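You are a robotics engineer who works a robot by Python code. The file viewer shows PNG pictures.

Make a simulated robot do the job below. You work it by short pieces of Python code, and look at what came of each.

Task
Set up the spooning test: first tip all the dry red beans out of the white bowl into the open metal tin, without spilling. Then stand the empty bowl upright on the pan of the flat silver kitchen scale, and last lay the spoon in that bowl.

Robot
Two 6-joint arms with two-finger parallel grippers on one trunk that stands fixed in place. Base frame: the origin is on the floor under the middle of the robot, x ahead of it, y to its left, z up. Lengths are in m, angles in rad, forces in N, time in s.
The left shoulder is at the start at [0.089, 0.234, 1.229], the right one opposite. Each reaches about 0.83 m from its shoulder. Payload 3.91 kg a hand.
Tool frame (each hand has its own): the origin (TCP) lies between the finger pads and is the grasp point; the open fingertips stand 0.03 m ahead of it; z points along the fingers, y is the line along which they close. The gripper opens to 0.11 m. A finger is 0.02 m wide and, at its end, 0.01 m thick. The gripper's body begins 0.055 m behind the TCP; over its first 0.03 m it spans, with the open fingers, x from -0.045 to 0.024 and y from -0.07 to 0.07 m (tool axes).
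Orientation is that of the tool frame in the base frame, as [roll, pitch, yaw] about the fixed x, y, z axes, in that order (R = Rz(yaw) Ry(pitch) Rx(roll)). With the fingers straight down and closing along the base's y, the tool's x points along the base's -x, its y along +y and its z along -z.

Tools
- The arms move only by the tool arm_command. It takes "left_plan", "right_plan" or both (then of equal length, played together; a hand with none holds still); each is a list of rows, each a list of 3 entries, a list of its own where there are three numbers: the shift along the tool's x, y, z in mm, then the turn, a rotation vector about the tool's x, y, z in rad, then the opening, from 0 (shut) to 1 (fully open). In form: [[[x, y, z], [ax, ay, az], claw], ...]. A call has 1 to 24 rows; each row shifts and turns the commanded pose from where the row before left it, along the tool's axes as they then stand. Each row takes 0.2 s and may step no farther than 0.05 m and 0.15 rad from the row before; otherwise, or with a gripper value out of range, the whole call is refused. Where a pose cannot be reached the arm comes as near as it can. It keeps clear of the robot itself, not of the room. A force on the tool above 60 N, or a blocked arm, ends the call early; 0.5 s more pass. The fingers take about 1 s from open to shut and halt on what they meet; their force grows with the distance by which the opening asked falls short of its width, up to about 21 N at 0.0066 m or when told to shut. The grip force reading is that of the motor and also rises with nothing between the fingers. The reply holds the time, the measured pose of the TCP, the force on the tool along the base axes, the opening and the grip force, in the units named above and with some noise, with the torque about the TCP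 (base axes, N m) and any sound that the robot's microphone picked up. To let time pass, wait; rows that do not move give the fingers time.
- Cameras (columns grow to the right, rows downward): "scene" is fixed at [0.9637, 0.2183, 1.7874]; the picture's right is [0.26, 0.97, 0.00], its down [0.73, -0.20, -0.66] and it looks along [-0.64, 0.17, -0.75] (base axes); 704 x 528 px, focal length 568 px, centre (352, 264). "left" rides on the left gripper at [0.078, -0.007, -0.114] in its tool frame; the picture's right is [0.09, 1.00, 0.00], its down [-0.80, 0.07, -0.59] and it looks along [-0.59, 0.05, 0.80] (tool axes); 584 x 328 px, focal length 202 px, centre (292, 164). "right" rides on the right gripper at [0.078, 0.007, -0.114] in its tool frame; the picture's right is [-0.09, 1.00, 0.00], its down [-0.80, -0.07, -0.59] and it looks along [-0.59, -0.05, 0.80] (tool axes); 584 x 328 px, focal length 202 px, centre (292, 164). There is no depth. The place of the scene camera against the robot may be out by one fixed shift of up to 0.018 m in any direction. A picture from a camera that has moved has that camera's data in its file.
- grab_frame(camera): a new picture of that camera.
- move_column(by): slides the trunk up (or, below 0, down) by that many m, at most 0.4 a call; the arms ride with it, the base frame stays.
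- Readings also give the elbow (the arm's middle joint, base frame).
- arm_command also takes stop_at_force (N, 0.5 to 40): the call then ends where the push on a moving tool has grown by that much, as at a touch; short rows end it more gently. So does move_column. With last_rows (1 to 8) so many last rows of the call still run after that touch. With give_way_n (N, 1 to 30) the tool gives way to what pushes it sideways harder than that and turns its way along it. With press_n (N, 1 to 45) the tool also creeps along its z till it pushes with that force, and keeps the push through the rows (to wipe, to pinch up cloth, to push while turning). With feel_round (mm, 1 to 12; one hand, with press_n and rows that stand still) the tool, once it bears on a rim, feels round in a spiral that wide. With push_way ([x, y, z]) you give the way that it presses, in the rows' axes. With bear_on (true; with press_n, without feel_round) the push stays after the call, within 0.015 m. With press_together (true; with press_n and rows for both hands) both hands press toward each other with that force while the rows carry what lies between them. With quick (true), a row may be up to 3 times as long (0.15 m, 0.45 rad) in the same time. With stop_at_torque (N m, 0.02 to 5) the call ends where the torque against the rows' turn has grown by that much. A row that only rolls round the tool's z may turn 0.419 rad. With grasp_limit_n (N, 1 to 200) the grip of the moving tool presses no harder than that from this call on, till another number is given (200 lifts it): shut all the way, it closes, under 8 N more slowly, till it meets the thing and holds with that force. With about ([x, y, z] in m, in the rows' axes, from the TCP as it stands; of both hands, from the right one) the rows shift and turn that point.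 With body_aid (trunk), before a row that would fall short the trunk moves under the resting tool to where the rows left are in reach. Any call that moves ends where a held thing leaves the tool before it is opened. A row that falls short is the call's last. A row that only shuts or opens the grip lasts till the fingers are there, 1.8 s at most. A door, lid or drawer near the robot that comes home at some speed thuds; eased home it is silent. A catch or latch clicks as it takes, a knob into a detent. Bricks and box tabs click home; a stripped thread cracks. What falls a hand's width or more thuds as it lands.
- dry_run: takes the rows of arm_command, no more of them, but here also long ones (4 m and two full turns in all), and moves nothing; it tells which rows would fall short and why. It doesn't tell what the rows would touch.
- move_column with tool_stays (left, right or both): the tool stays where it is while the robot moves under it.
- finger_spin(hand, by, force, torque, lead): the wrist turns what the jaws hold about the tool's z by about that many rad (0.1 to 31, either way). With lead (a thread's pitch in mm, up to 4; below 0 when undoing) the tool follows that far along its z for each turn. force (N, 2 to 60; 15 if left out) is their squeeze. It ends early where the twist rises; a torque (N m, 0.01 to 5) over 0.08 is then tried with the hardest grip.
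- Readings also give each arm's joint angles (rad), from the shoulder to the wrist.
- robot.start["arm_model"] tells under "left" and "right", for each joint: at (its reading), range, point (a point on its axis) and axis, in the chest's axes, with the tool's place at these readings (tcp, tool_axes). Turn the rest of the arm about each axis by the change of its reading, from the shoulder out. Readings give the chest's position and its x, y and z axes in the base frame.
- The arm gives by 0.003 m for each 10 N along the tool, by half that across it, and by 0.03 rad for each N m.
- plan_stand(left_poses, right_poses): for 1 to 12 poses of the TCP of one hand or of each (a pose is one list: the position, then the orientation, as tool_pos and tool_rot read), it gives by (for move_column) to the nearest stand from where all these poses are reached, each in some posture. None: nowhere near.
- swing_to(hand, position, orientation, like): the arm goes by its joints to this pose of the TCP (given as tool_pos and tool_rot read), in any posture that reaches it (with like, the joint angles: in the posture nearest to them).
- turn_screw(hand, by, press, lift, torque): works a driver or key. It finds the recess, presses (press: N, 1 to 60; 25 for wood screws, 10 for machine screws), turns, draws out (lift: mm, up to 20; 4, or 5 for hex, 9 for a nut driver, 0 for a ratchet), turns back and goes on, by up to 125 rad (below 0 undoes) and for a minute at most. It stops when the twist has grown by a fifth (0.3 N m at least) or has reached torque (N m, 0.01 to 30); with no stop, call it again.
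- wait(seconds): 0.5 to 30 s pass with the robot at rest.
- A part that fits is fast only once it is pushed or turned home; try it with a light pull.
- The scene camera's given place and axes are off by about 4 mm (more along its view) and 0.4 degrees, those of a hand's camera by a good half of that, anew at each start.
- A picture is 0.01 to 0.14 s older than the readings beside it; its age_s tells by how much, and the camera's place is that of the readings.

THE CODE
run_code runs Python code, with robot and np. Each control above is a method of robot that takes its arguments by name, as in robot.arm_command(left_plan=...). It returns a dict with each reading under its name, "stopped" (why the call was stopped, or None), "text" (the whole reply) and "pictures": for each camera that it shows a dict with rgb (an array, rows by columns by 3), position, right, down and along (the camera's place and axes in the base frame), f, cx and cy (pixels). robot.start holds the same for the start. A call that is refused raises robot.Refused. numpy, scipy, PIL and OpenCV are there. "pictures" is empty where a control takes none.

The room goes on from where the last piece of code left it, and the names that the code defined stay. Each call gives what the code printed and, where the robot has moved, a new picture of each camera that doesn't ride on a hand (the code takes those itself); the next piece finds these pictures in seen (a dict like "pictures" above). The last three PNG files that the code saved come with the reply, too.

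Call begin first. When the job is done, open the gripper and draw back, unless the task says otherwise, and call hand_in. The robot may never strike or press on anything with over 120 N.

Request:
begin()

```text
The code runs in /workdir/runs/start0.
time_s: 0.0
left_tool_pos: [0.2637, 0.3443, 1.2889]
left_tool_rot: [3.139, -0.001, 3.139]
left_ft_force: [0.1, 0.2, 0.1]
left_wrist_torque: [0.01, 0.0, 0.0]
left_width: 0.11
left_grip_force: 0.1
left_joint angles: [0.583, 2.307, 0.0, 2.232, -0.648, 1.627, -2.531]
left_elbow: [0.0158, 0.4958, 1.4504]
right_tool_pos: [0.5958, 0.0793, 1.3234]
right_tool_rot: [-3.14, -0.002, 3.14]
right_ft_force: [0.0, 0.1, -0.1]
right_wrist_torque: [0.03, -0.01, 0.03]
right_width: 0.1098
right_grip_force: 0.1
right_joint angles: [2.143, -0.117, 0.0, 0.03, 0.482, -2.007, 0.557]
right_elbow: [0.3607, -0.0598, 1.4086]
trunk travel left (down, up): [-0.721, 0.219]
chest position: [0.0043, 0.0023, 1.225]
chest axes: [[1.0, 0.0004, -0.0033], [-0.0004, 1.0, -0.0024], [0.0033, 0.0024, 1.0]]
at 0 s; pictures: scene
```

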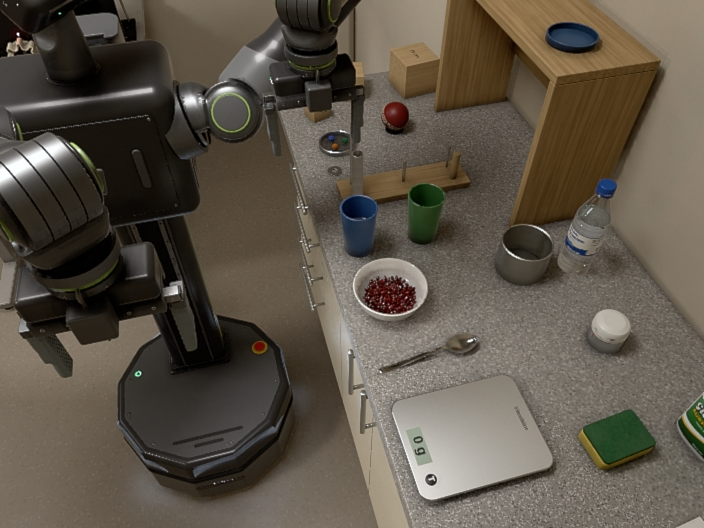

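```python
import numpy as np, cv2
from PIL import Image
print({k:v for k,v in robot.start.items() if k not in ('pictures','text')})
for c in ['scene','left','right']:
    r=robot.grab_frame(camera=c)
    p=r['pictures'][c]
    print(c,{k:v for k,v in p.items() if k!='rgb'})
    im=Image.fromarray(p['rgb'])
    im=im.resize((im.width*2,im.height*2),Image.LANCZOS)
    im.save(f'{c}0.png')
```

```text
{'stopped': None, 'time_s': 0.0, 'left_tool_pos': [0.2637, 0.3443, 1.2889], 'left_tool_rot': [3.139, -0.001, 3.139], 'left_ft_force': [0.1, 0.2, 0.1], 'left_wrist_torque': [0.01, 0.0, 0.0], 'left_width': 0.11, 'left_grip_force': 0.1, 'left_joint angles': [0.583, 2.307, 0.0, 2.232, -0.648, 1.627, -2.531], 'left_elbow': [0.0158, 0.4958, 1.4504], 'right_tool_pos': [0.5958, 0.0793, 1.3234], 'right_tool_rot': [-3.14, -0.002, 3.14], 'right_ft_force': [0.0, 0.1, -0.1], 'right_wrist_torque': [0.03, -0.01, 0.03], 'right_width': 0.1098, 'right_grip_force': 0.1, 'right_joint angles': [2.143, -0.117, 0.0, 0.03, 0.482, -2.007, 0.557], 'right_elbow': [0.3607, -0.0598, 1.4086], 'trunk travel left (down, up)': [-0.721, 0.219], 'chest position': [0.0043, 0.0023, 1.225], 'chest axes': [[1.0, 0.0004, -0.0033], [-0.0004, 1.0, -0.0024], [0.0033, 0.0024, 1.0]], 'arm_model': {'left': {'at': [0.58346, 2.30785, 0.0, 2.23158, -0.64734, 1.62647, -2.5316], 'range': [[-1.15192, 2.96706], [-0.40143, 2.56563], [0.0, 0.0], [0.03491, 2.51327], [-2.86234, 2.86234], [-2.00713, 2.00713], [-3.00197, 3.00197]], 'point': [[0.076, 0.1621, 0.0008], [0.0855, 0.2313, 0.0038], [0.0582, 0.311, 0.0666], [0.0112, 0.4939, 0.2239], [0.0931, 0.451, 0.2451], [0.2542, 0.3378, 0.2562], [0.2545, 0.3381, 0.2012]], 'axis': [[0.0008, -0.9683, -0.2497], [0.8328, -0.1376, 0.5362], [0.0, 0.0, 0.0], [0.4888, 0.6374, -0.5956], [-0.817,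 0.574, -0.0562], [0.5745, 0.8185, 0.0081], [-0.0051, -0.0063, 1.0]], 'slides': [False, False, False, False, False, False, False], 'tcp': [0.2552, 0.339, 0.0662], 'tool_axes': [[-1.0, 0.002, -0.0051], [0.0019, 1.0, 0.0063], [0.0051, 0.0063, -1.0]]}, 'right': {'at': [2.14274, -0.11659, 0.0, 0.02985, 0.48119, -2.0073, 0.55641], 'range': [[-1.15192, 2.96706], [-0.40143, 2.56563], [0.0, 0.0], [0.03491, 2.51327], [-2.86234, 2.86234], [-2.00713, 2.00713], [-3.00197, 3.00197]], 'point': [[0.076, -0.1679, 0.0], [0.0905, -0.2314, 0.0258], [0.1727, -0.1819, 0.0683], [0.3539, -0.0623, 0.1837], [0.4364, -0.0218, 0.2074], [0.5876, 0.0723, 0.292], [0.5879, 0.0725, 0.237]], 'axis': [[-0.0008, -0.9695, 0.2451], [0.5439, -0.2061, -0.8134], [0.0, 0.0, 0.0], [0.3001, -0.8575, 0.4179], [0.767, 0.4773, 0.4287], [0.5285, -0.8489, -0.0003], [0.0055, 0.0038, -1.0]], 'slides': [False, False, False, False, False, False, False], 'tcp': [0.5887, 0.073, 0.102], 'tool_axes': [[-1.0, -0.0004, -0.0055], [-0.0004, 1.0, 0.0038], [0.0055, 0.0038, -1.0]]}}}
scene {'position': array([0.9637, 0.2183, 1.7874]), 'right': array([0.2606, 0.9655, 0.    ]), 'down': array([ 0.7251, -0.1957, -0.6603]), 'along': array([-0.6375,  0.1721, -0.751 ]), 'f': 567.6, 'cx': 352.0, 'cy': 264.0, 'age_s': 0.036}
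left {'position': array([0.1872, 0.3378, 1.4016]), 'right': array([-0.0864,  0.9963,  0.0024]), 'down': array([0.803 , 0.0683, 0.592 ]), 'along': array([ 0.5896,  0.053 , -0.806 ]), 'f': 202.4, 'cx': 292.0, 'cy': 164.0, 'age_s': 0.041}
right {'position': array([0.5201, 0.0863, 1.4385]), 'right': array([ 0.0868,  0.9962, -0.0015]), 'down': array([ 0.8014, -0.069 ,  0.5942]), 'along': array([ 0.5917, -0.0527, -0.8044]), 'f': 202.4, 'cx': 292.0, 'cy': 164.0, 'age_s': 0.055}
at 0 s; pictures: scene0.png, left0.png, right0.png
```

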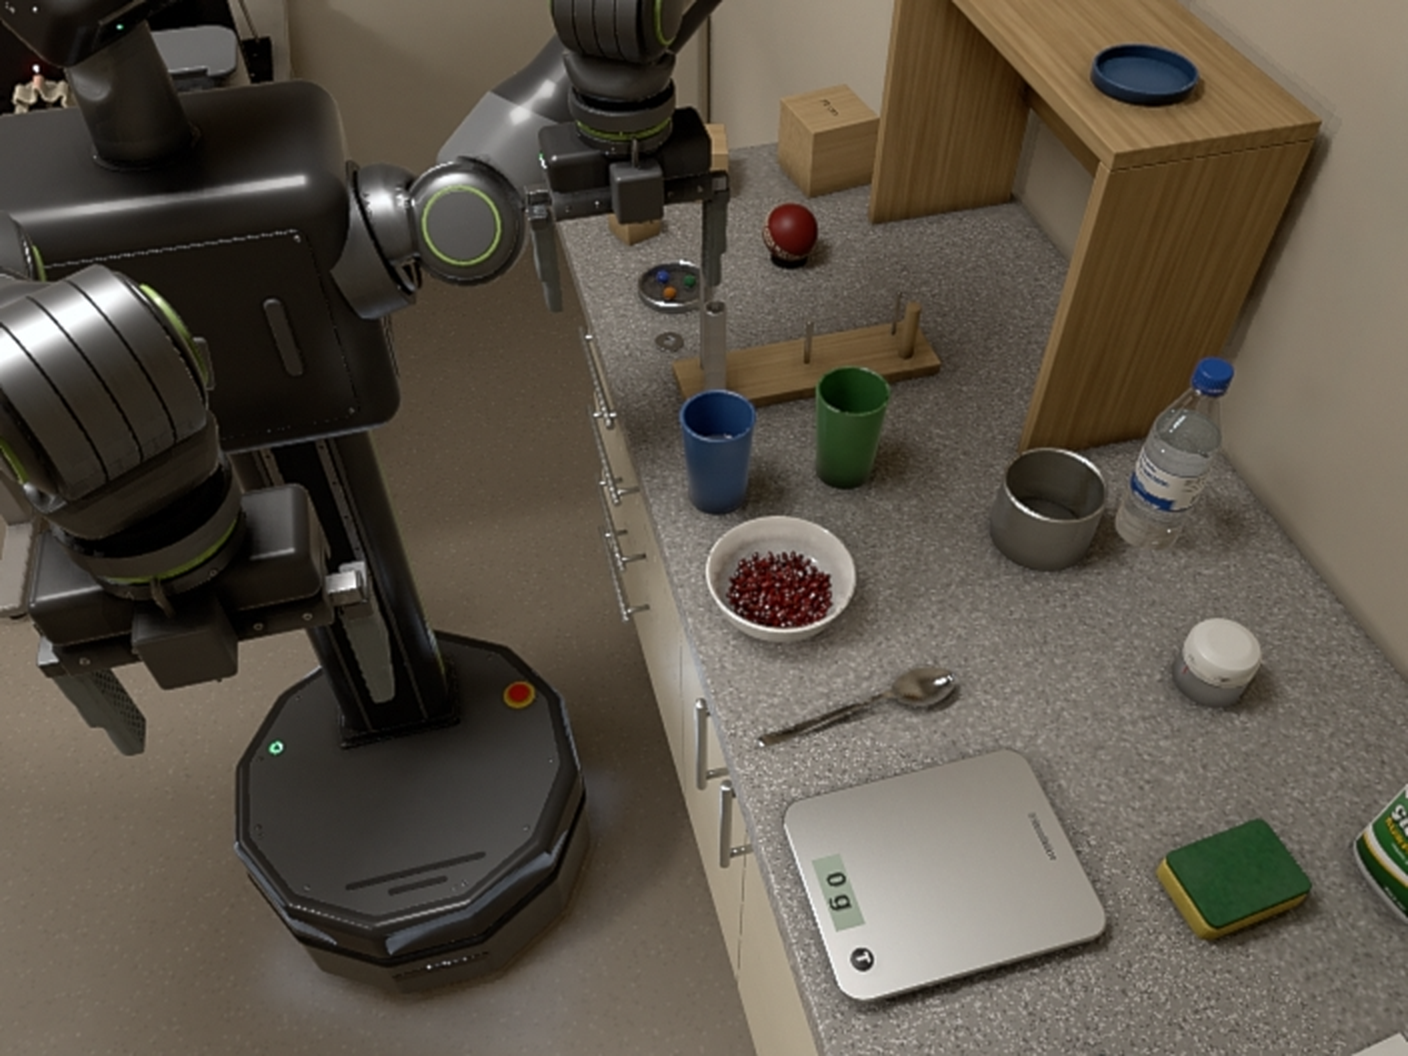

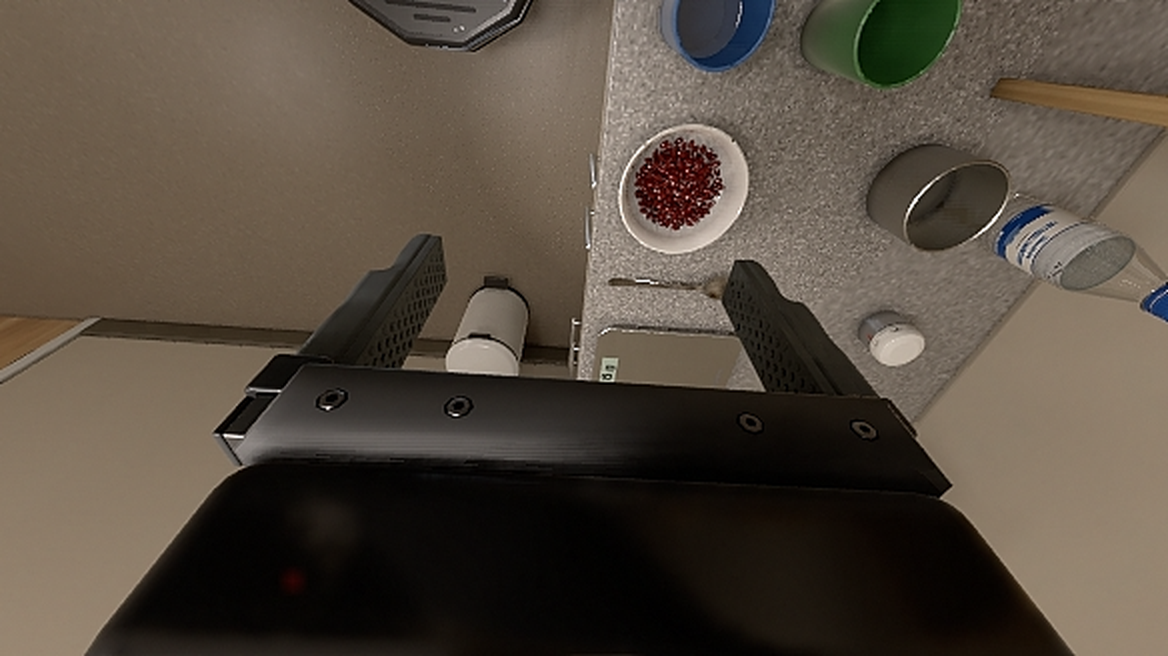

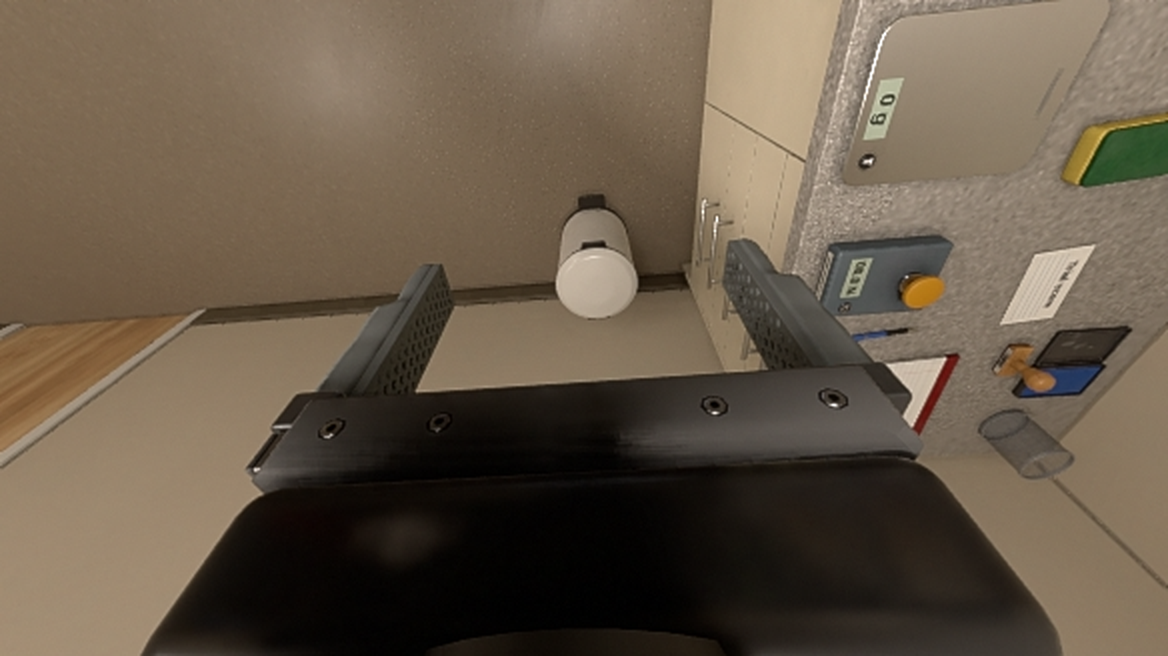

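```python
from scipy.spatial.transform import Rotation as Rot
P0={c:robot.grab_frame(camera=c)['pictures'][c] for c in ['scene','left','right']}
def ray(p,u,v):
    d=np.array(p['along'])+np.array(p['right'])*(u-p['cx'])/p['f']+np.array(p['down'])*(v-p['cy'])/p['f']
    return np.array(p['position'],float),d/np.linalg.norm(d)
def tri(obs):
    A=np.zeros((3,3));b=np.zeros(3);rs=[]
    for p,u,v in obs:
        o,d=ray(p,u,v);M=np.eye(3)-np.outer(d,d);A+=M;b+=M@o;rs.append((o,M))
    x=np.linalg.solve(A,b)
    return x,[float(np.linalg.norm(M@(x-o))) for o,M in rs]
def onz(p,u,v,z):
    o,d=ray(p,u,v);return o+d*(z-o[2])/d[2]
def proj(p,X):
    X=np.asarray(X,float)-np.array(p['position'])
    a=X@np.array(p['along'])
    return np.stack([p['cx']+p['f']*(X@np.array(p['right']))/a,p['cy']+p['f']*(X@np.array(p['down']))/a],-1)
np.set_printoptions(precision=4,suppress=True)
S,L,R_=P0['scene'],P0['left'],P0['right']
print('bowl rim',tri([(S,781/2,578/2),(L,684/2,188/2)]))
print('spoon end',tri([(S,760/2,742/2),(L,609/2,282/2)]))
print('tin rim',tri([(S,1054/2,486/2),(L,957/2,204/2)]))
print('blue rim',tri([(S,717/2,417/2),(L,722/2,15/2)]))
print('T button',tri([(S,862/2,960/2),(R_,867/2,161/2)]))
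print('jar top',tri([(S,1224/2,648/2),(L,898/2,346/2)]))
print('shelf foot',tri([(S,1022/2,452/2),(L,992/2,96/2)]))
def crop(p,box,s,name):
    im=Image.fromarray(p['rgb']).crop(box);im=im.resize((im.width*s,im.height*s),Image.BICUBIC);im.save(name)
crop(S,(320,160,640,400),4,'a.png')
crop(L,(280,0,584,200),4,'b.png')
```

```text
bowl rim (array([0.3216, 0.4668, 0.9349]), [0.001655577655036867, 0.0016555776550367743])
spoon end (array([0.47  , 0.4011, 0.9015]), [0.0021575899763492793, 0.002157589976349168])
tin rim (array([0.3038, 0.7574, 0.9665]), [7.699442152952101e-05, 7.699442152922754e-05])
blue rim (array([0.1685, 0.4444, 1.0132]), [0.0019950866200559797, 0.0019950866200559906])
T button (array([0.6805, 0.4205, 0.9155]), [0.0004333362316588591, 0.00043333623165869254])
jar top (array([0.5131, 0.8234, 0.9481]), [0.00163225874971115, 0.0016322587497112821])
shelf foot (array([0.2048, 0.7804, 0.9096]), [0.003305045689128029, 0.003305045689128182])
at 0 s; pictures: a.png, b.png
```

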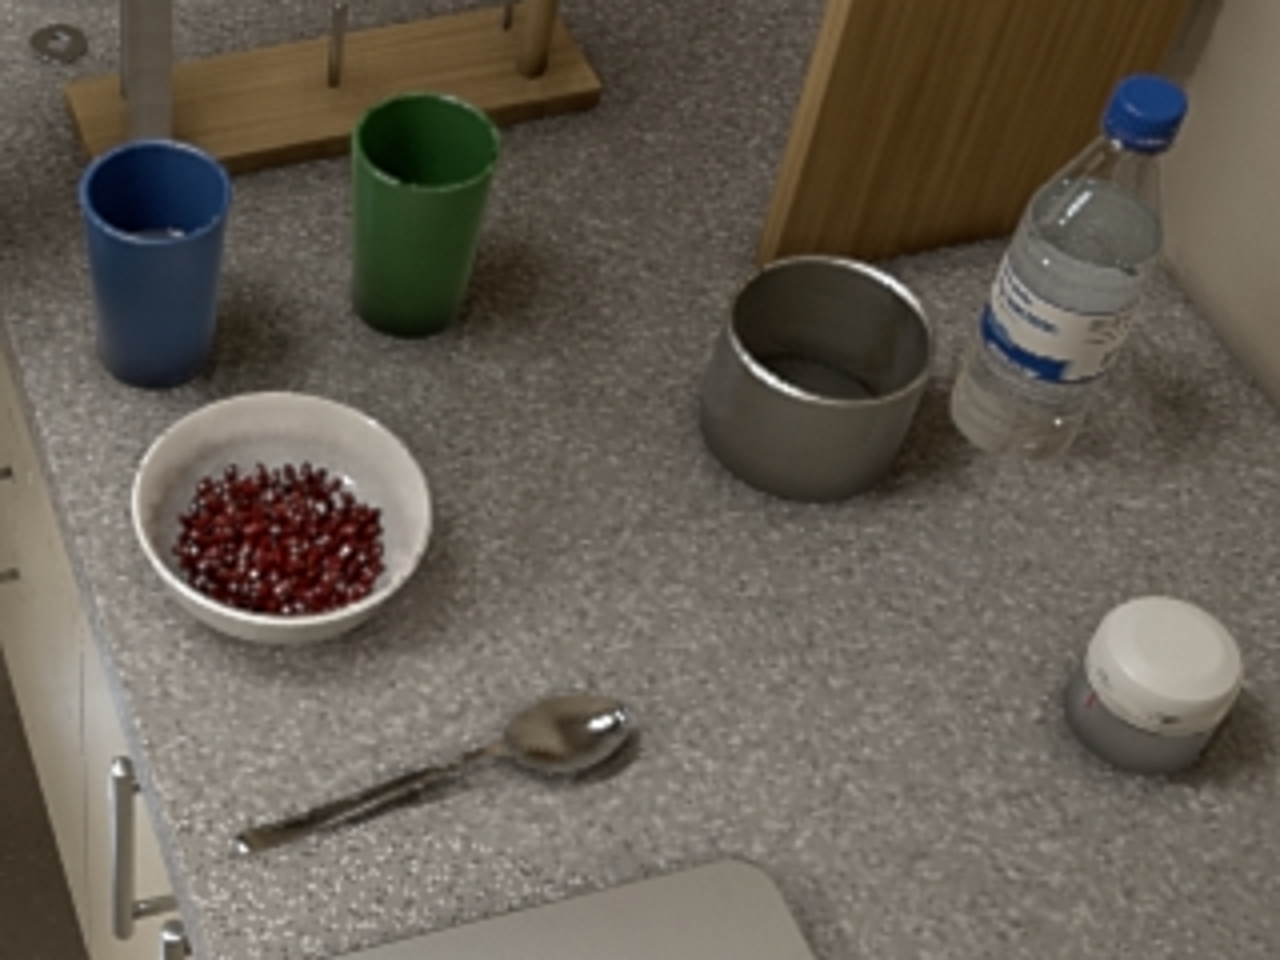

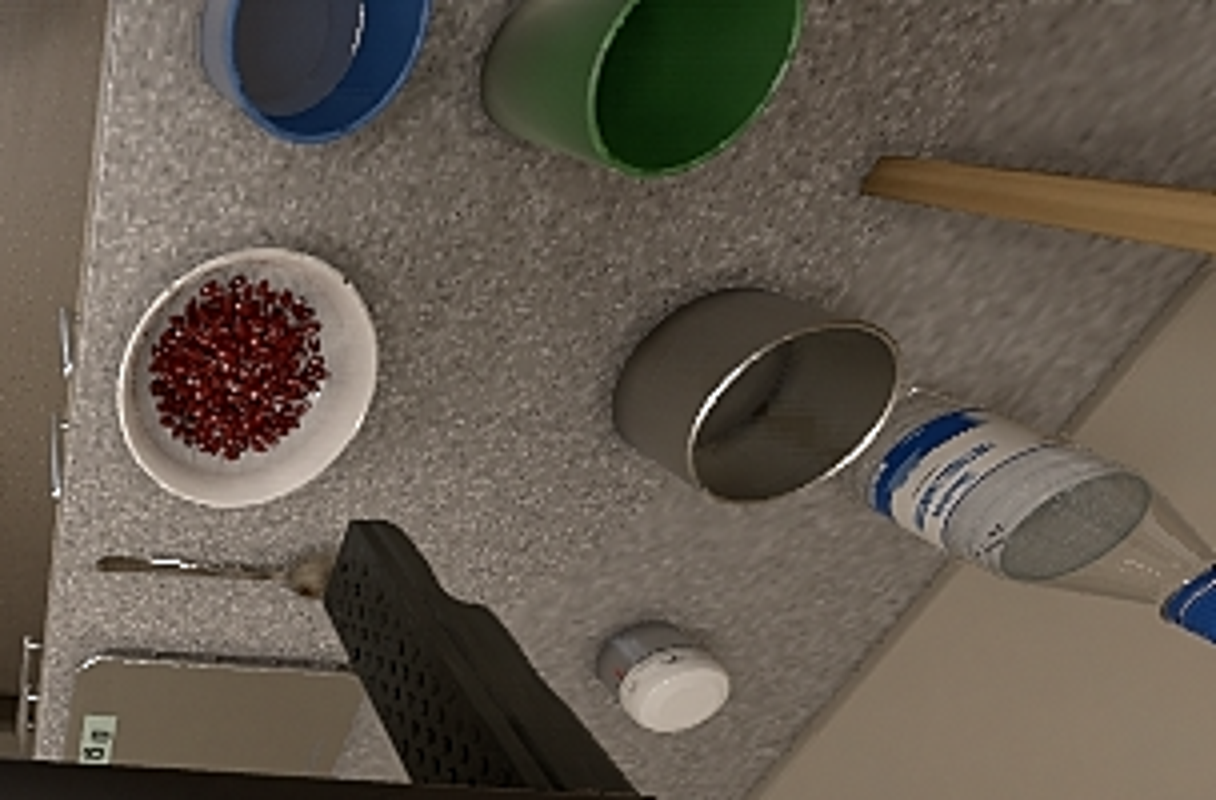

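```python
def Rm(rpy): return Rot.from_euler('xyz',rpy).as_matrix()
def rpy(R): return Rot.from_matrix(R).as_euler('xyz').tolist()
last=dict(robot.start)
def pose(r=None,h='left'):
    r=r or last
    return np.array(r[h+'_tool_pos'],float),Rm(r[h+'_tool_rot'])
def upd(r):
    global last
    last={**last,**{k:v for k,v in r.items() if k!='pictures'}}
    return r
def rep(r=None):
    r=r or last
    print('t',r['time_s'],'pos',r['left_tool_pos'],'rot',r['left_tool_rot'],'F',r['left_ft_force'],'T',r['left_wrist_torque'],'w',r['left_width'],'g',r['left_grip_force'],'stopped',r['stopped'])
    print('   q',r['left_joint angles'],'elbow',r['left_elbow'],'chest',r['chest position'])
    for ln in r.get('text','').split('\n'):
        if any(s in ln.lower() for s in ['sound','short','heard','thud','click']): print('   !!',ln)
cmd={'p':pose()[0],'R':pose()[1],'claw':1.0}
def sync():
    cmd['p'],cmd['R']=pose()
def rows_for(poses,p0,R0,claw):
    rows=[];p,R=p0,R0
    for i,(p1,R1) in enumerate(poses):
        c=claw[i] if hasattr(claw,'__len__') else claw
        rows.append([(R.T@(p1-p)*1000).tolist(),Rot.from_matrix(R.T@R1).as_rotvec().tolist(),float(c)])
        p,R=p1,R1
    return rows
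def interp(p0,R0,p1,R1,ds=0.025,da=0.08,smooth=True):
    rv=Rot.from_matrix(R0.T@R1).as_rotvec()
    n=max(1,int(np.ceil(max(np.linalg.norm(p1-p0)/ds,np.linalg.norm(rv)/da))))
    if smooth and n>1:
        n=int(np.ceil(n*1.3))+1
        t=np.arange(1,n+1)/n
        s=0.5*t+0.5*(1-np.cos(np.pi*t))/2
    else: s=np.arange(1,n+1)/n
    return [(p0+(p1-p0)*a,R0@Rot.from_rotvec(rv*a).as_matrix()) for a in s]
def run(poses,claw=None,quiet=False,**kw):
    if claw is None: claw=cmd['claw']
    r=None
    for i in range(0,len(poses),24):
        ch=poses[i:i+24]
        r=upd(robot.arm_command(left_plan=rows_for(ch,cmd['p'],cmd['R'],claw),**kw))
        cmd['p'],cmd['R']=ch[-1];cmd['claw']=claw
        if r['stopped']:
            print('STOPPED',r['stopped']);sync();break
    p,R=pose()
    if not quiet:
        rep(r);print('   err mm',(p-cmd['p'])*1000,'rad',Rot.from_matrix(R@cmd['R'].T).as_rotvec())
    return r
def go(p1,R1=None,ds=0.025,da=0.08,smooth=True,**kw):
    if R1 is None:R1=cmd['R']
    return run(interp(cmd['p'],cmd['R'],np.array(p1,float),R1,ds,da,smooth),**kw)
def dry(poses):
    r=robot.dry_run(left_plan=rows_for(poses,cmd['p'],cmd['R'],cmd['claw']));print(r['text']);return r
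def snap(c='left',name=None,s=2):
    p=robot.grab_frame(camera=c)['pictures'][c]
    if name:
        im=Image.fromarray(p['rgb']);im.resize((im.width*s,im.height*s),Image.BICUBIC).save(name)
    return p
DOWN=Rm([np.pi,0,np.pi])
def Rz(a):return Rot.from_rotvec([0,0,a]).as_matrix()
def Ry(a):return Rot.from_rotvec([0,a,0]).as_matrix()
def Rx(a):return Rot.from_rotvec([a,0,0]).as_matrix()
dry([(np.array([0.36,0.47,1.12]),DOWN)])
dry([(np.array([0.36,0.66,1.20]),DOWN)])
```

```text
left hand would fall short: row 1 (row 1: the arm can't take that pose from this posture; short by 0.182 m and 0.0 rad; the last pose is in reach with the trunk moved by 0.1 m; with body_aid the robot looks for a place from which the rows are in reach)
left hand would fall short: row 1 (row 1: joint 5 at its end (1 is at the shoulder); short by 0.305 m and 0.0 rad; the last pose is in reach with the trunk moved by -0.05 m; with body_aid the robot looks for a place from which the rows are in reach)
at 0 s; pictures: scene
```

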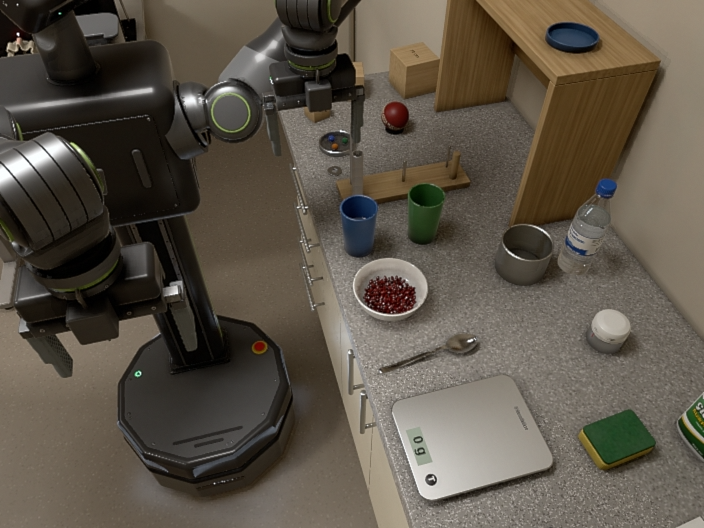

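```python
AM=robot.start['arm_model']['left']
q_at=np.array(AM['at']);qr=np.array(AM['range']);PT=np.array(AM['point']);AX=np.array(AM['axis'])
for i in range(7):
    if np.linalg.norm(AX[i])>0: AX[i]/=np.linalg.norm(AX[i])
TCP0=np.array(AM['tcp']);TR0=Rot.from_matrix(np.array(AM['tool_axes']).T).as_matrix()
CH_R=np.array(robot.start['chest axes']).T; CH_P=np.array(robot.start['chest position'])
J=[0,1,3,4,5,6]
def rod(a,t):
    K=np.array([[0,-a[2],a[1]],[a[2],0,-a[0]],[-a[1],a[0],0]]);return np.eye(3)+np.sin(t)*K+(1-np.cos(t))*K@K
def fk(q,cz=None,full=False):
    R=CH_R.copy();t=CH_P.copy()
    if cz is not None:t[2]=cz
    pts=[];axs=[]
    for i in range(7):
        pts.append(R@PT[i]+t);axs.append(R@AX[i])
        if i==2: continue
        Ri=rod(AX[i],q[i]-q_at[i]);t=t+R@(PT[i]-Ri@PT[i]);R=R@Ri
    p=R@TCP0+t;Rt=R@TR0
    return (p,Rt,np.array(pts),np.array(axs)) if full else (p,Rt)
def rvec(M):
    return Rot.from_matrix(M).as_rotvec()
def ik(p,R,q0,cz=None,it=60,lim=True):
    q=np.array(q0,float).copy()
    for k in range(it):
        pp,RR,pts,axs=fk(q,cz,True)
        e=np.r_[p-pp,0.25*rvec(R@RR.T)]
        if np.linalg.norm(e)<1e-5:break
        Jm=np.vstack([np.cross(axs[J],pp-pts[J]).T,0.25*axs[J].T])
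        dq=Jm.T@np.linalg.solve(Jm@Jm.T+1e-4*np.eye(6),e)
        m=np.abs(dq).max()
        if m>0.4:dq*=0.4/m
        q[J]+=dq
        if lim:q=np.clip(q,qr[:,0],qr[:,1])
    return q,np.linalg.norm(e)
rng=np.random.default_rng(0)
def ik_all(p,R,cz=None,n=30):
    out=[]
    for k in range(n):
        q,e=ik(p,R,rng.uniform(qr[:,0],qr[:,1]),cz)
        if e<1e-3 and not any(np.abs(q-o).max()<0.05 for o in out): out.append(q)
    return out
print(fk(q_at),pose())
for cz in [1.225,1.3,1.4]:
  for p in [[0.36,0.47,1.12],[0.36,0.66,1.20],[0.32,0.40,0.93],[0.47,0.47,0.92],[0.58,0.48,0.95]]:
    print(cz,p)
    for q in ik_all(np.array(p),DOWN,cz):
        print('    ',q.round(2),'elbow',fk(q,cz,True)[2][3].round(3))
```

```text
(array([0.2596, 0.3416, 1.2895]), array([[-1.    ,  0.0016,  0.0018],
       [ 0.0016,  1.    ,  0.0039],
       [-0.0018,  0.0039, -1.    ]])) (array([0.2637, 0.3443, 1.2889]), array([[-1.    ,  0.0026, -0.001 ],
       [ 0.0026,  1.    ,  0.0026],
       [ 0.001 ,  0.0026, -1.    ]]))
1.225 [0.36, 0.47, 1.12]
1.225 [0.36, 0.66, 1.2]
1.225 [0.32, 0.4, 0.93]
     [-0.1   1.1   0.    2.27  1.14 -1.79  0.6 ] elbow [0.075 0.547 1.066]
     [-0.1   1.1   0.    2.27 -2.    1.79 -2.54] elbow [0.075 0.547 1.066]
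1.225 [0.47, 0.47, 0.92]
     [ 0.32  0.86  0.    1.65  0.9  -1.93  0.15] elbow [0.195 0.495 1.019]
     [ 0.32  0.86  0.    1.65 -2.24  1.93 -2.99] elbow [0.195 0.495 1.019]
1.225 [0.58, 0.48, 0.95]
     [ 0.7   0.72  0.    1.18  0.64 -1.95 -0.09] elbow [0.307 0.443 1.049]
1.3 [0.36, 0.47, 1.12]
     [-0.11  1.74  0.    2.06 -1.47  1.4  -2.68] elbow [0.095 0.58  1.358]
     [-0.11  1.74  0.    2.06  1.67 -1.4   0.46] elbow [0.095 0.58  1.357]
     [-0.32  2.    0.    2.05  1.82 -1.1   0.41] elbow [0.113 0.555 1.437]
1.3 [0.36, 0.66, 1.2]
1.3 [0.32, 0.4, 0.93]
     [-0.16  0.84  0.    2.15  0.86 -1.8   0.39] elbow [0.05  0.494 1.067]
     [-0.16  0.84  0.    2.15 -2.28  1.8  -2.75] elbow [0.05  0.494 1.067]
1.3 [0.47, 0.47, 0.92]
     [ 0.26  0.75  0.    1.53  0.75 -1.8   0.04] elbow [0.184 0.468 1.059]
1.3 [0.58, 0.48, 0.95]
     [ 0.63  0.65  0.    1.07  0.58 -1.78 -0.15] elbow [0.297 0.427 1.097]
1.4 [0.36, 0.47, 1.12]
     [-0.95  2.45  0.    1.97 -1.04  0.36 -2.9 ] elbow [0.247 0.48  1.577]
     [-0.06  1.27  0.    2.02  1.27 -1.64  0.41] elbow [0.087 0.569 1.295]
     [-0.06  1.27  0.    2.02 -1.87  1.64 -2.73] elbow [0.087 0.569 1.295]
     [-0.95  2.45  0.    1.97  2.11 -0.36  0.24] elbow [0.247 0.48  1.577]
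1.4 [0.36, 0.66, 1.2]
     [-0.66  2.02  0.    1.4   2.18 -1.03 -0.36] elbow [0.128 0.555 1.53 ]
     [-0.25  1.72  0.    1.43  1.76 -1.35 -0.21] elbow [0.086 0.581 1.449]
     [-0.25  1.72  0.    1.43 -1.38  1.35  2.93] elbow [0.086 0.581 1.449]
     [-0.66  2.02  0.    1.4  -0.96  1.03  2.78] elbow [0.128 0.555 1.53 ]
1.4 [0.32, 0.4, 0.93]
     [-0.2   0.59  0.    1.9   0.58 -1.66  0.13] elbow [0.031 0.428 1.112]
1.4 [0.47, 0.47, 0.92]
     [ 0.24  0.6   0.    1.29  0.59 -1.57 -0.1 ] elbow [0.183 0.43  1.127]
1.4 [0.58, 0.48, 0.95]
     [ 0.63  0.56  0.    0.77  0.49 -1.49 -0.25] elbow [0.303 0.4   1.18 ]
     [ 0.63  0.56  0.    0.77 -2.65  1.49  2.89] elbow [0.303 0.4   1.18 ]
at 0 s; pictures: none, as the robot has not moved
```

```python
r=upd(robot.move_column(by=0.19));rep(r);sync()
print(r['text'])
cz=last['chest position'][2]
for p in [[0.36,0.47,1.25],[0.38,0.45,1.2],[0.36,0.47,1.15]]:
    print(p)
    for q in ik_all(np.array(p),DOWN,cz): print('    ',q.round(2),'elbow',fk(q,cz,True)[2][3].round(3))
snap('left','a.png')
```

```text
t 2.7 pos [0.2652, 0.346, 1.4792] rot [3.141, -0.003, 3.139] F [0.8, -0.3, -0.6] T [-0.01, -0.02, 0.02] w 0.11 g 0.1 stopped None
   q [0.585, 2.304, 0.0, 2.234, -0.649, 1.627, -2.527] elbow [0.0193, 0.5033, 1.6368] chest [0.0055, 0.0035, 1.4162]
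time_s: 2.7
left_tool_pos: [0.2652, 0.346, 1.4792]
left_tool_rot: [3.141, -0.003, 3.139]
left_ft_force: [0.8, -0.3, -0.6]
left_wrist_torque: [-0.01, -0.02, 0.02]
left_width: 0.11
left_grip_force: 0.1
left_joint angles: [0.585, 2.304, 0.0, 2.234, -0.649, 1.627, -2.527]
left_elbow: [0.0193, 0.5033, 1.6368]
right_tool_pos: [0.5988, 0.0811, 1.5123]
right_tool_rot: [-3.139, -0.004, -3.141]
right_ft_force: [-0.5, 0.2, -0.3]
right_wrist_torque: [0.0, 0.03, -0.01]
right_width: 0.1098
right_grip_force: 0.1
right_joint angles: [2.135, -0.119, 0.0, 0.042, 0.48, -2.012, 0.559]
right_elbow: [0.3604, -0.0602, 1.5971]
trunk travel left (down, up): [-0.911, 0.029]
chest position: [0.0055, 0.0035, 1.4162]
chest axes: [[1.0, 0.0, -0.0035], [0.0, 1.0, -0.0027], [0.0035, 0.0027, 1.0]]
[0.36, 0.47, 1.25]
[0.38, 0.45, 1.2]
     [-0.7   2.42  0.    2.01  2.13 -0.59  0.27] elbow [0.212 0.48  1.625]
     [ 0.12  1.3   0.    2.06  1.39 -1.8   0.51] elbow [0.123 0.571 1.328]
     [ 0.12  1.3   0.    2.06 -1.75  1.8  -2.63] elbow [0.123 0.571 1.328]
     [-0.7   2.42  0.    2.01 -1.01  0.59 -2.87] elbow [0.212 0.48  1.625]
[0.36, 0.47, 1.15]
     [-0.88  2.41  0.    1.99  2.05 -0.44  0.28] elbow [0.229 0.489 1.599]
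     [-0.06  1.32  0.    2.03 -1.82  1.63 -2.71] elbow [0.089 0.574 1.328]
     [-0.06  1.32  0.    2.03  1.32 -1.63  0.43] elbow [0.089 0.574 1.328]
     [-0.88  2.41  0.    1.99 -1.09  0.44 -2.86] elbow [0.229 0.489 1.599]
at 3 s; pictures: scene, a.png
```

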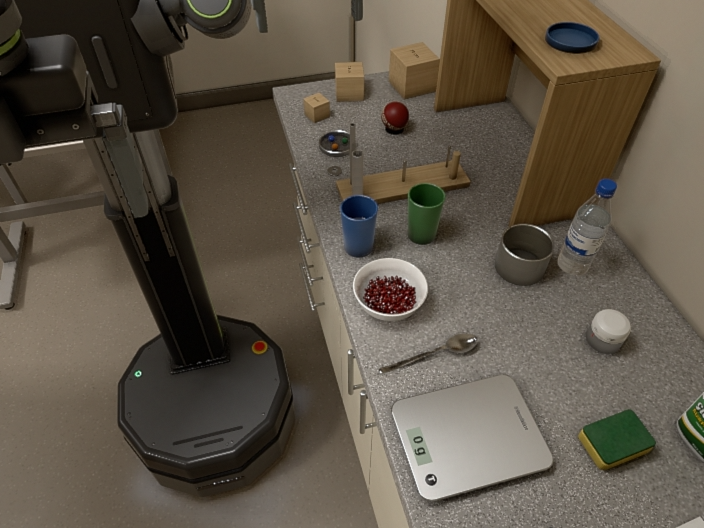

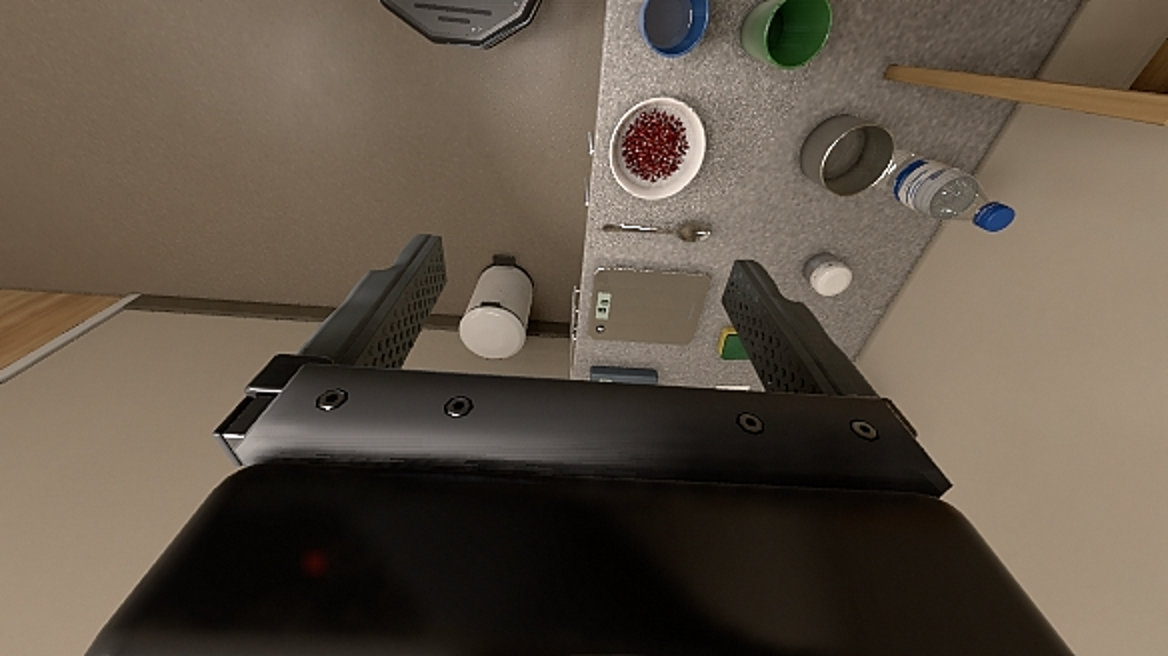

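```python
views=[L]
views.append(snap('left'))
q0=np.array(last['left_joint angles']);q1=np.array([0.12,1.3,0,2.06,1.39,-1.8,0.51])
for a in np.linspace(0,1,11):
    p,R,pts,_=fk(q0+(q1-q0)*a,cz,True);print(p.round(3),pts[3].round(2),pts[5].round(2))
try:
    r=upd(robot.swing_to(hand='left',position=[0.38,0.45,1.2],orientation=rpy(DOWN),like=q1.tolist()));rep(r);sync()
    views.append(snap('left','a.png'))
except robot.Refused as e: print(e)
```

```text
[0.259 0.341 1.48 ] [0.02 0.5  1.64] [0.26 0.34 1.67]
[0.299 0.274 1.484] [0.04 0.52 1.62] [0.28 0.36 1.65]
[0.341 0.228 1.518] [0.06 0.54 1.59] [0.3  0.37 1.63]
[0.391 0.22  1.564] [0.08 0.55 1.57] [0.31 0.39 1.61]
[0.448 0.252 1.594] [0.09 0.56 1.54] [0.33 0.4  1.59]
[0.503 0.313 1.587] [0.11 0.57 1.5 ] [0.34 0.41 1.56]
[0.541 0.382 1.534] [0.12 0.58 1.47] [0.36 0.42 1.53]
[0.55  0.436 1.446] [0.12 0.58 1.44] [0.37 0.43 1.49]
[0.522 0.464 1.344] [0.13 0.58 1.4 ] [0.37 0.44 1.46]
[0.46  0.464 1.255] [0.13 0.58 1.36] [0.38 0.45 1.42]
[0.379 0.448 1.198] [0.12 0.57 1.33] [0.38 0.45 1.39]
t 9.1 pos [0.3803, 0.4503, 1.1992] rot [3.137, 0.0, 3.141] F [-0.4, -0.8, 0.2] T [-0.01, -0.03, -0.03] w 0.11 g 0.0 stopped None
   q [0.113, 1.321, 0.0, 2.084, 1.4, -1.787, 0.534] elbow [0.1207, 0.5727, 1.334] chest [0.0044, 0.0036, 1.4163]
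at 9 s; pictures: scene, a.png
```

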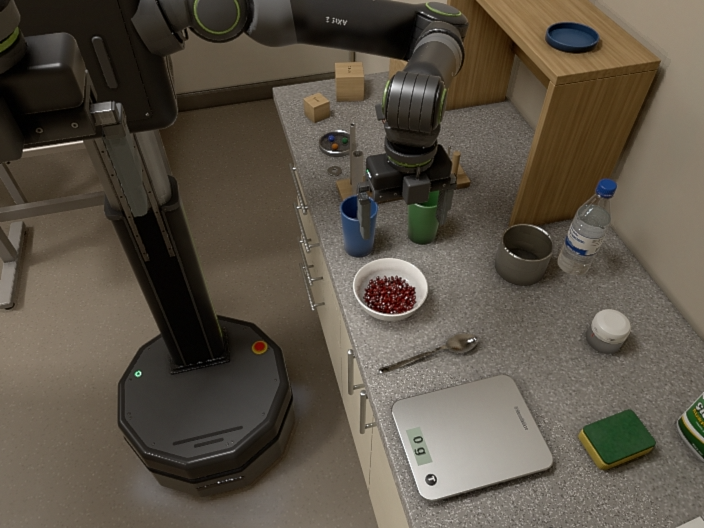

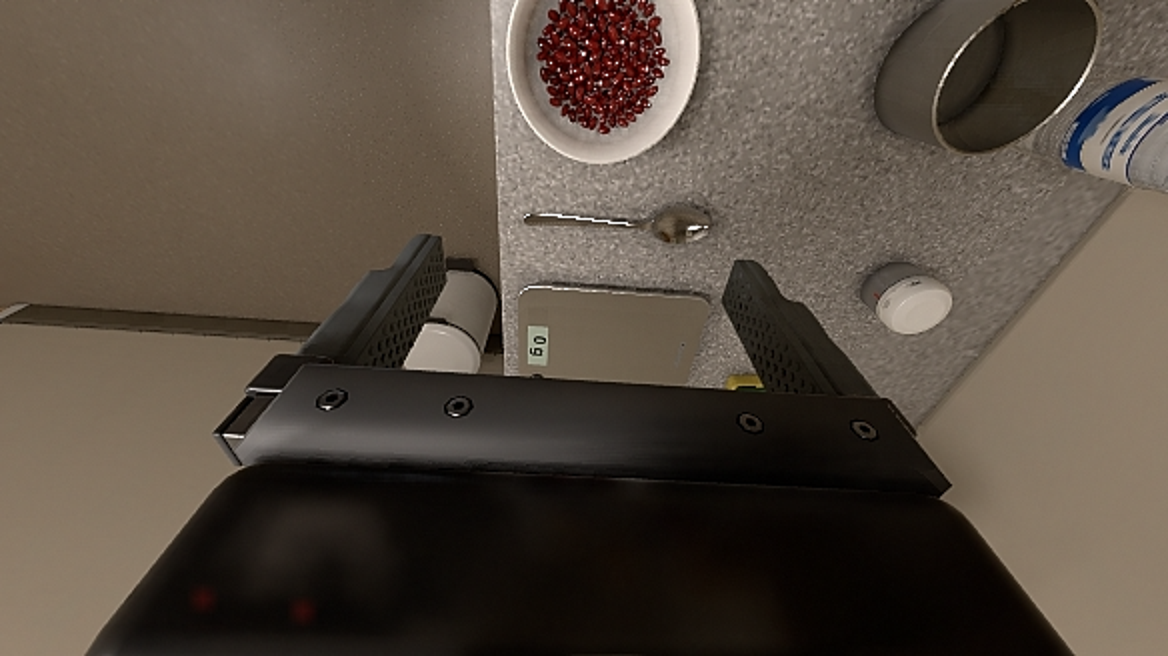

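```python
def check(poses,q0=None,cz=None,verbose=True):
    q=np.array(last['left_joint angles'] if q0 is None else q0,float)
    cz=cz or last['chest position'][2]
    worst=0;mm=9;ez=9;qs=[];jump=0
    for p,R in poses:
        qn,e=ik(p,R,q,cz);jump=max(jump,np.abs(qn-q).max());q=qn;worst=max(worst,e);qs.append(q)
        mm=min(mm,np.minimum(q-qr[:,0],qr[:,1]-q)[J].min());ez=min(ez,fk(q,cz,True)[2][3][2])
    if verbose:print('check: err %.4f margin %.2f elbow z min %.3f jump %.2f end q'%(worst,mm,ez,jump),q.round(2))
    return worst,mm,qs
def path(*wps,start=None,**kw):
    p,R=start or (cmd['p'],cmd['R']);out=[]
    for p1,R1 in wps:
        p1=np.array(p1,float);out+=interp(p,R,p1,R1,**kw);p,R=p1,R1
    return out
A=(np.array([0.32,0.46,1.08]),DOWN)
B=(np.array([0.32,0.64,1.12]),Rz(0.5)@DOWN)
check(path(A,B));dry([A,B])
go(*A);views.append(snap('left','a.png'))
go(*B);views.append(snap('left','b.png'))
```

```text
check: err 0.0000 margin 0.23 elbow z min 1.285 jump 0.06 end q [-0.42  1.59  0.    1.55  1.62 -1.16  0.36]
every row is in reach
t 11.4 pos [0.321, 0.4596, 1.0813] rot [-3.136, -0.003, -3.141] F [-0.6, 0.3, -0.2] T [0.01, 0.02, -0.03] w 0.11 g 0.1 stopped None
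   q [-0.244, 1.189, 0.0, 2.096, 1.134, -1.546, 0.424] elbow [0.0443, 0.5575, 1.2858] chest [0.0051, 0.0052, 1.4164]
   err mm [ 1.  -0.4  1.3] rad [-0.0056  0.003   0.0006]
t 14.8 pos [0.3207, 0.641, 1.1191] rot [-3.138, -0.008, -2.646] F [-0.4, 0.3, 0.6] T [0.05, 0.0, -0.01] w 0.11 g 0.0 stopped None
   q [-0.482, 1.641, 0.0, 1.571, 1.674, -1.107, 0.365] elbow [0.0613, 0.5839, 1.4403] chest [0.0054, 0.0037, 1.4173]
   err mm [ 0.7  1.  -0.9] rad [-0.007   0.0053 -0.0044]
at 15 s; pictures: scene, a.png, b.png
```

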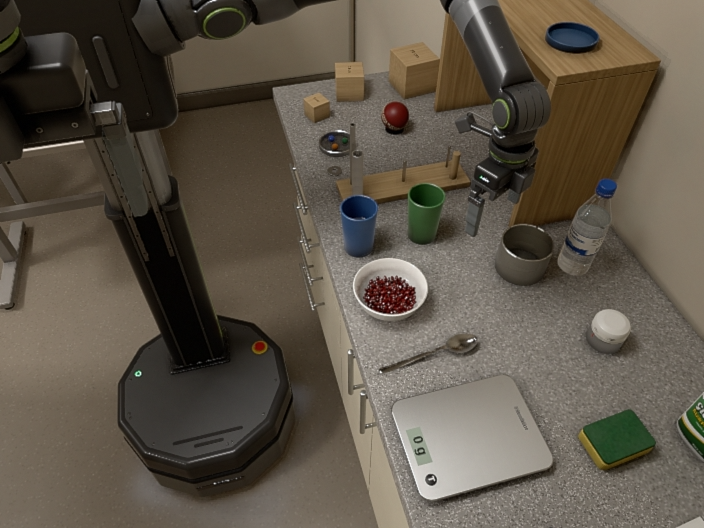

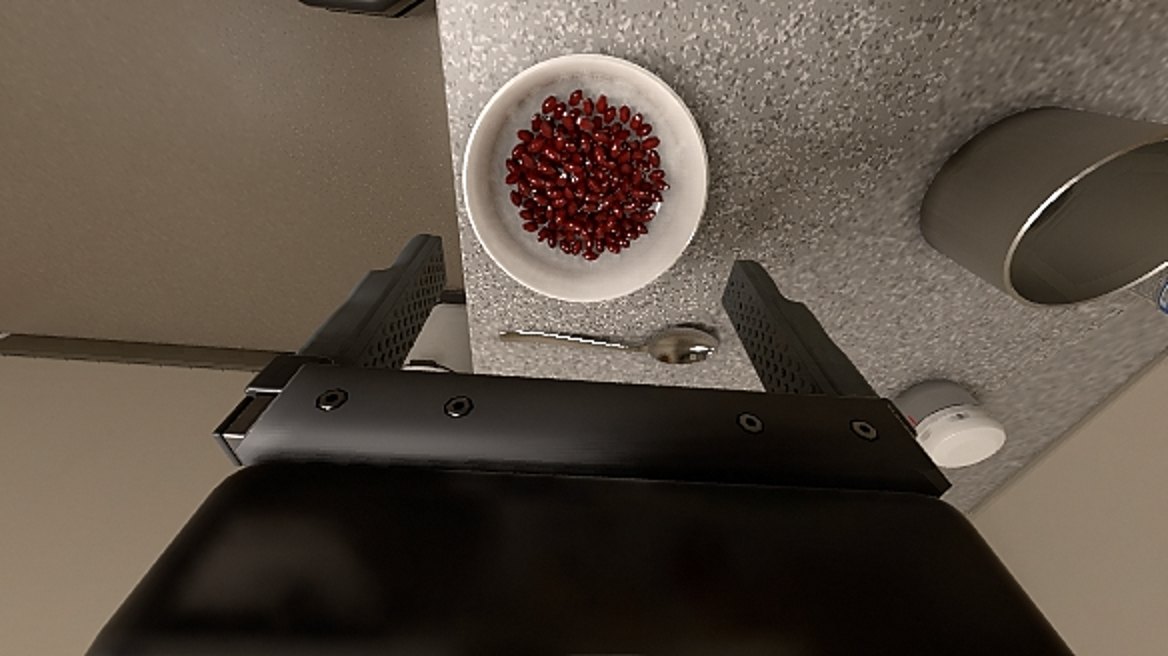

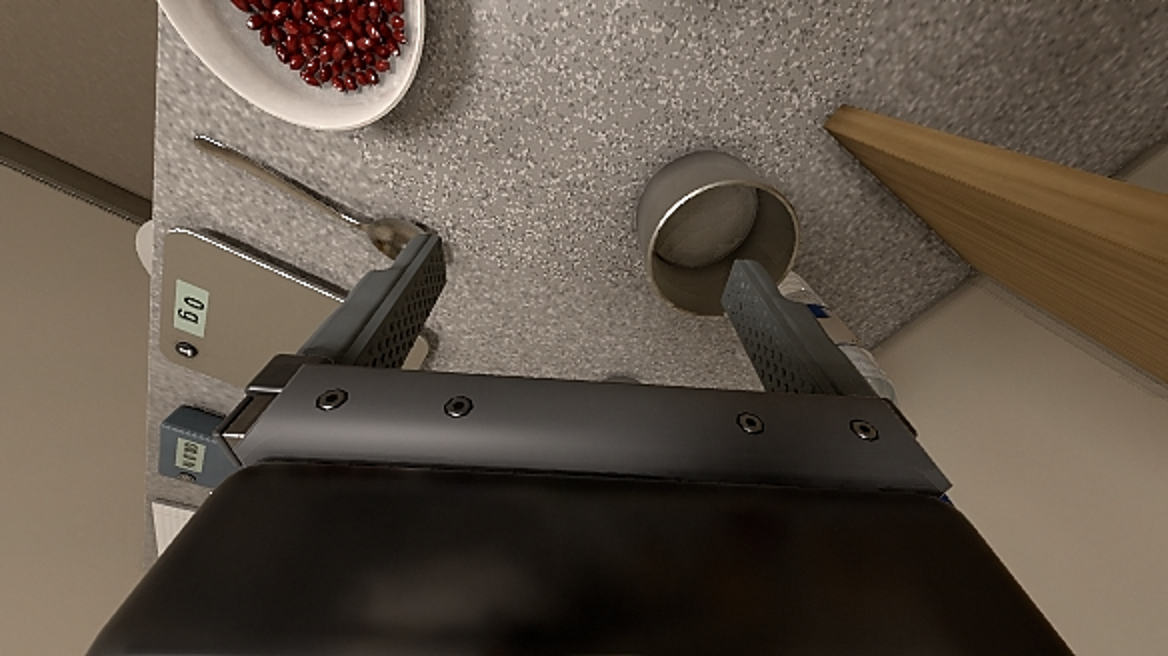

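```python
CAMP=np.array([0.078,-0.007,-0.114])
def tool_from(zd,xd):
    z=np.array(zd,float);z/=np.linalg.norm(z);x=np.array(xd,float);x-=z*(x@z);x/=np.linalg.norm(x);return np.c_[x,np.cross(z,x),z]
bc=np.array([0.322,0.467,0.92])
cz=last['chest position'][2]
C=(np.array([0.33,0.66,1.08]),Rz(1.0)@DOWN)
check(path(C))
# camera beneath the hand, looking slightly down at the bowl from off the counter
mid=(np.array([0.36,0.45,1.10]),DOWN)
_,_,qs=check(path(mid));qm=qs[-1]
for az in [60,75,90,105,120]:
  for el in [10,20]:
    for dist in [0.17,0.22]:
      a=np.radians(az);h=np.array([np.cos(a),np.sin(a),0]);e=np.radians(el)
      cam=bc-dist*(h*np.cos(e)-np.array([0,0,np.sin(e)]))
      te=e+np.radians(25)
      Rt=tool_from(h*np.cos(te)-np.array([0,0,np.sin(te)]),[0,0,-1])
      p=cam-Rt@CAMP
      w,m,qs=check(path((p,Rt),start=mid),q0=qm,verbose=False)
      print(az,el,dist,p.round(3),'err %.3f m %.2f'%(w,m),qs[-1].round(2))
```

```text
check: err 0.0000 margin 0.68 elbow z min 1.344 jump 0.08 end q [-0.22  1.36  0.    1.4   1.41 -1.32  0.77]
check: err 0.0000 margin 0.27 elbow z min 1.251 jump 0.08 end q [-0.05  1.08  0.    2.03  1.1  -1.74  0.39]
60 10 0.17 [0.301 0.445 0.948] err 0.000 m 0.29 [-0.46  0.19  0.    1.93 -0.72 -1.06  1.3 ]
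60 10 0.22 [0.277 0.402 0.957] err 0.000 m 0.25 [-0.54  0.02  0.    2.02 -0.83 -1.01  1.23]
60 20 0.17 [0.304 0.45  0.953] err 0.000 m 0.29 [-0.43  0.31  0.    2.   -0.42 -1.22  1.2 ]
60 20 0.22 [0.28  0.409 0.97 ] err 0.000 m 0.26 [-0.5   0.15  0.    2.12 -0.52 -1.23  1.11]
75 10 0.17 [0.308 0.441 0.948] err 0.000 m 0.29 [-0.34  0.12  0.    1.88 -0.81 -1.31  1.41]
75 10 0.22 [0.295 0.393 0.957] err 0.000 m 0.27 [-0.39 -0.06  0.    1.94 -0.96 -1.27  1.35]
75 20 0.17 [0.309 0.446 0.953] err 0.000 m 0.29 [-0.32  0.24  0.    1.95 -0.52 -1.44  1.35]
75 20 0.22 [0.297 0.4   0.97 ] err 0.000 m 0.28 [-0.36  0.07  0.    2.06 -0.67 -1.45  1.25]
90 10 0.17 [0.315 0.438 0.948] err 0.000 m 0.26 [-0.21  0.11  0.    1.79 -0.85 -1.56  1.54]
90 10 0.22 [0.315 0.388 0.957] err 0.000 m 0.19 [-0.21 -0.05  0.    1.83 -1.   -1.54  1.49]
90 20 0.17 [0.315 0.443 0.953] err 0.000 m 0.25 [-0.21  0.22  0.    1.87 -0.57 -1.65  1.51]
90 20 0.22 [0.315 0.396 0.97 ] err 0.000 m 0.16 [-0.2   0.05  0.    1.95 -0.73 -1.68  1.42]
105 10 0.17 [0.323 0.437 0.948] err 0.000 m 0.15 [-0.07  0.14  0.    1.67 -0.81 -1.79  1.7 ]
105 10 0.22 [0.336 0.389 0.957] err 0.000 m 0.09 [-0.04  0.    0.    1.68 -0.95 -1.81  1.66]
105 20 0.17 [0.321 0.442 0.953] err 0.000 m 0.14 [-0.09  0.23  0.    1.77 -0.55 -1.84  1.7 ]
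105 20 0.22 [0.334 0.397 0.97 ] err 0.000 m 0.06 [-0.06  0.09  0.    1.82 -0.71 -1.9   1.63]
120 10 0.17 [0.331 0.438 0.948] err 0.000 m 0.01 [ 0.05  0.19  0.    1.53 -0.7  -2.    1.89]
120 10 0.22 [0.355 0.395 0.957] err 0.009 m 0.00 [ 0.12  0.09  0.    1.5  -0.81 -2.01  1.87]
120 20 0.17 [0.328 0.443 0.953] err 0.002 m 0.00 [ 0.01  0.27  0.    1.65 -0.46 -2.01  1.91]
120 20 0.22 [0.351 0.402 0.97 ] err 0.023 m 0.00 [ 0.08  0.17  0.    1.66 -0.59 -2.01  1.86]
at 15 s; pictures: none, as the robot has not moved
```

```python
go(*C);views.append(snap('left','a.png'))
h=np.array([0,1.,0]);e=np.radians(12);dist=0.27
cam=bc-dist*(h*np.cos(e)-np.array([0,0,np.sin(e)]))
te=e+np.radians(25)
Rt=tool_from(h*np.cos(te)-np.array([0,0,np.sin(te)]),[0,0,-1]);pS=cam-Rt@CAMP
print(pS)
wps=[(np.array([0.36,0.47,1.10]),Rz(1.0)@DOWN),(np.array([0.34,0.35,1.06]),Rt),(pS,Rt)]
w,m,qs=check(path(*wps));d=dry(wps)
if w<1e-3 and 'every row' in d['text']:
    run(path(*wps));views.append(snap('left','b.png'))
    crop(views[-1],(200,30,390,150),6,'c.png')
```

```text
t 18.0 pos [0.3288, 0.6603, 1.0822] rot [-3.138, -0.009, -2.143] F [0.8, 0.1, 0.4] T [0.02, 0.0, 0.01] w 0.11 g 0.0 stopped None
   q [-0.264, 1.396, 0.0, 1.433, 1.447, -1.295, 0.789] elbow [0.0573, 0.5822, 1.3544] chest [0.0055, 0.0036, 1.4172]
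   err mm [-1.2  0.3  2.2] rad [-0.0095  0.0018 -0.0014]
[0.315  0.3409 0.9698]
check: err 0.0482 margin 0.00 elbow z min 1.067 jump 0.20 end q [-0.22 -0.22  0.    1.88 -1.12 -1.53  1.43]
left hand would fall short: row 2, 3 (row 2: joint 5 at its end (1 is at the shoulder); short by 0.089 m and 0.75 rad; no clear posture reaches the last pose from here; it does with the tool turned by [-0.192, -0.105, -0.14] rad about the base axes; with body_aid the robot looks for a place from which the rows are in reach)
at 18 s; pictures: scene, a.png
```

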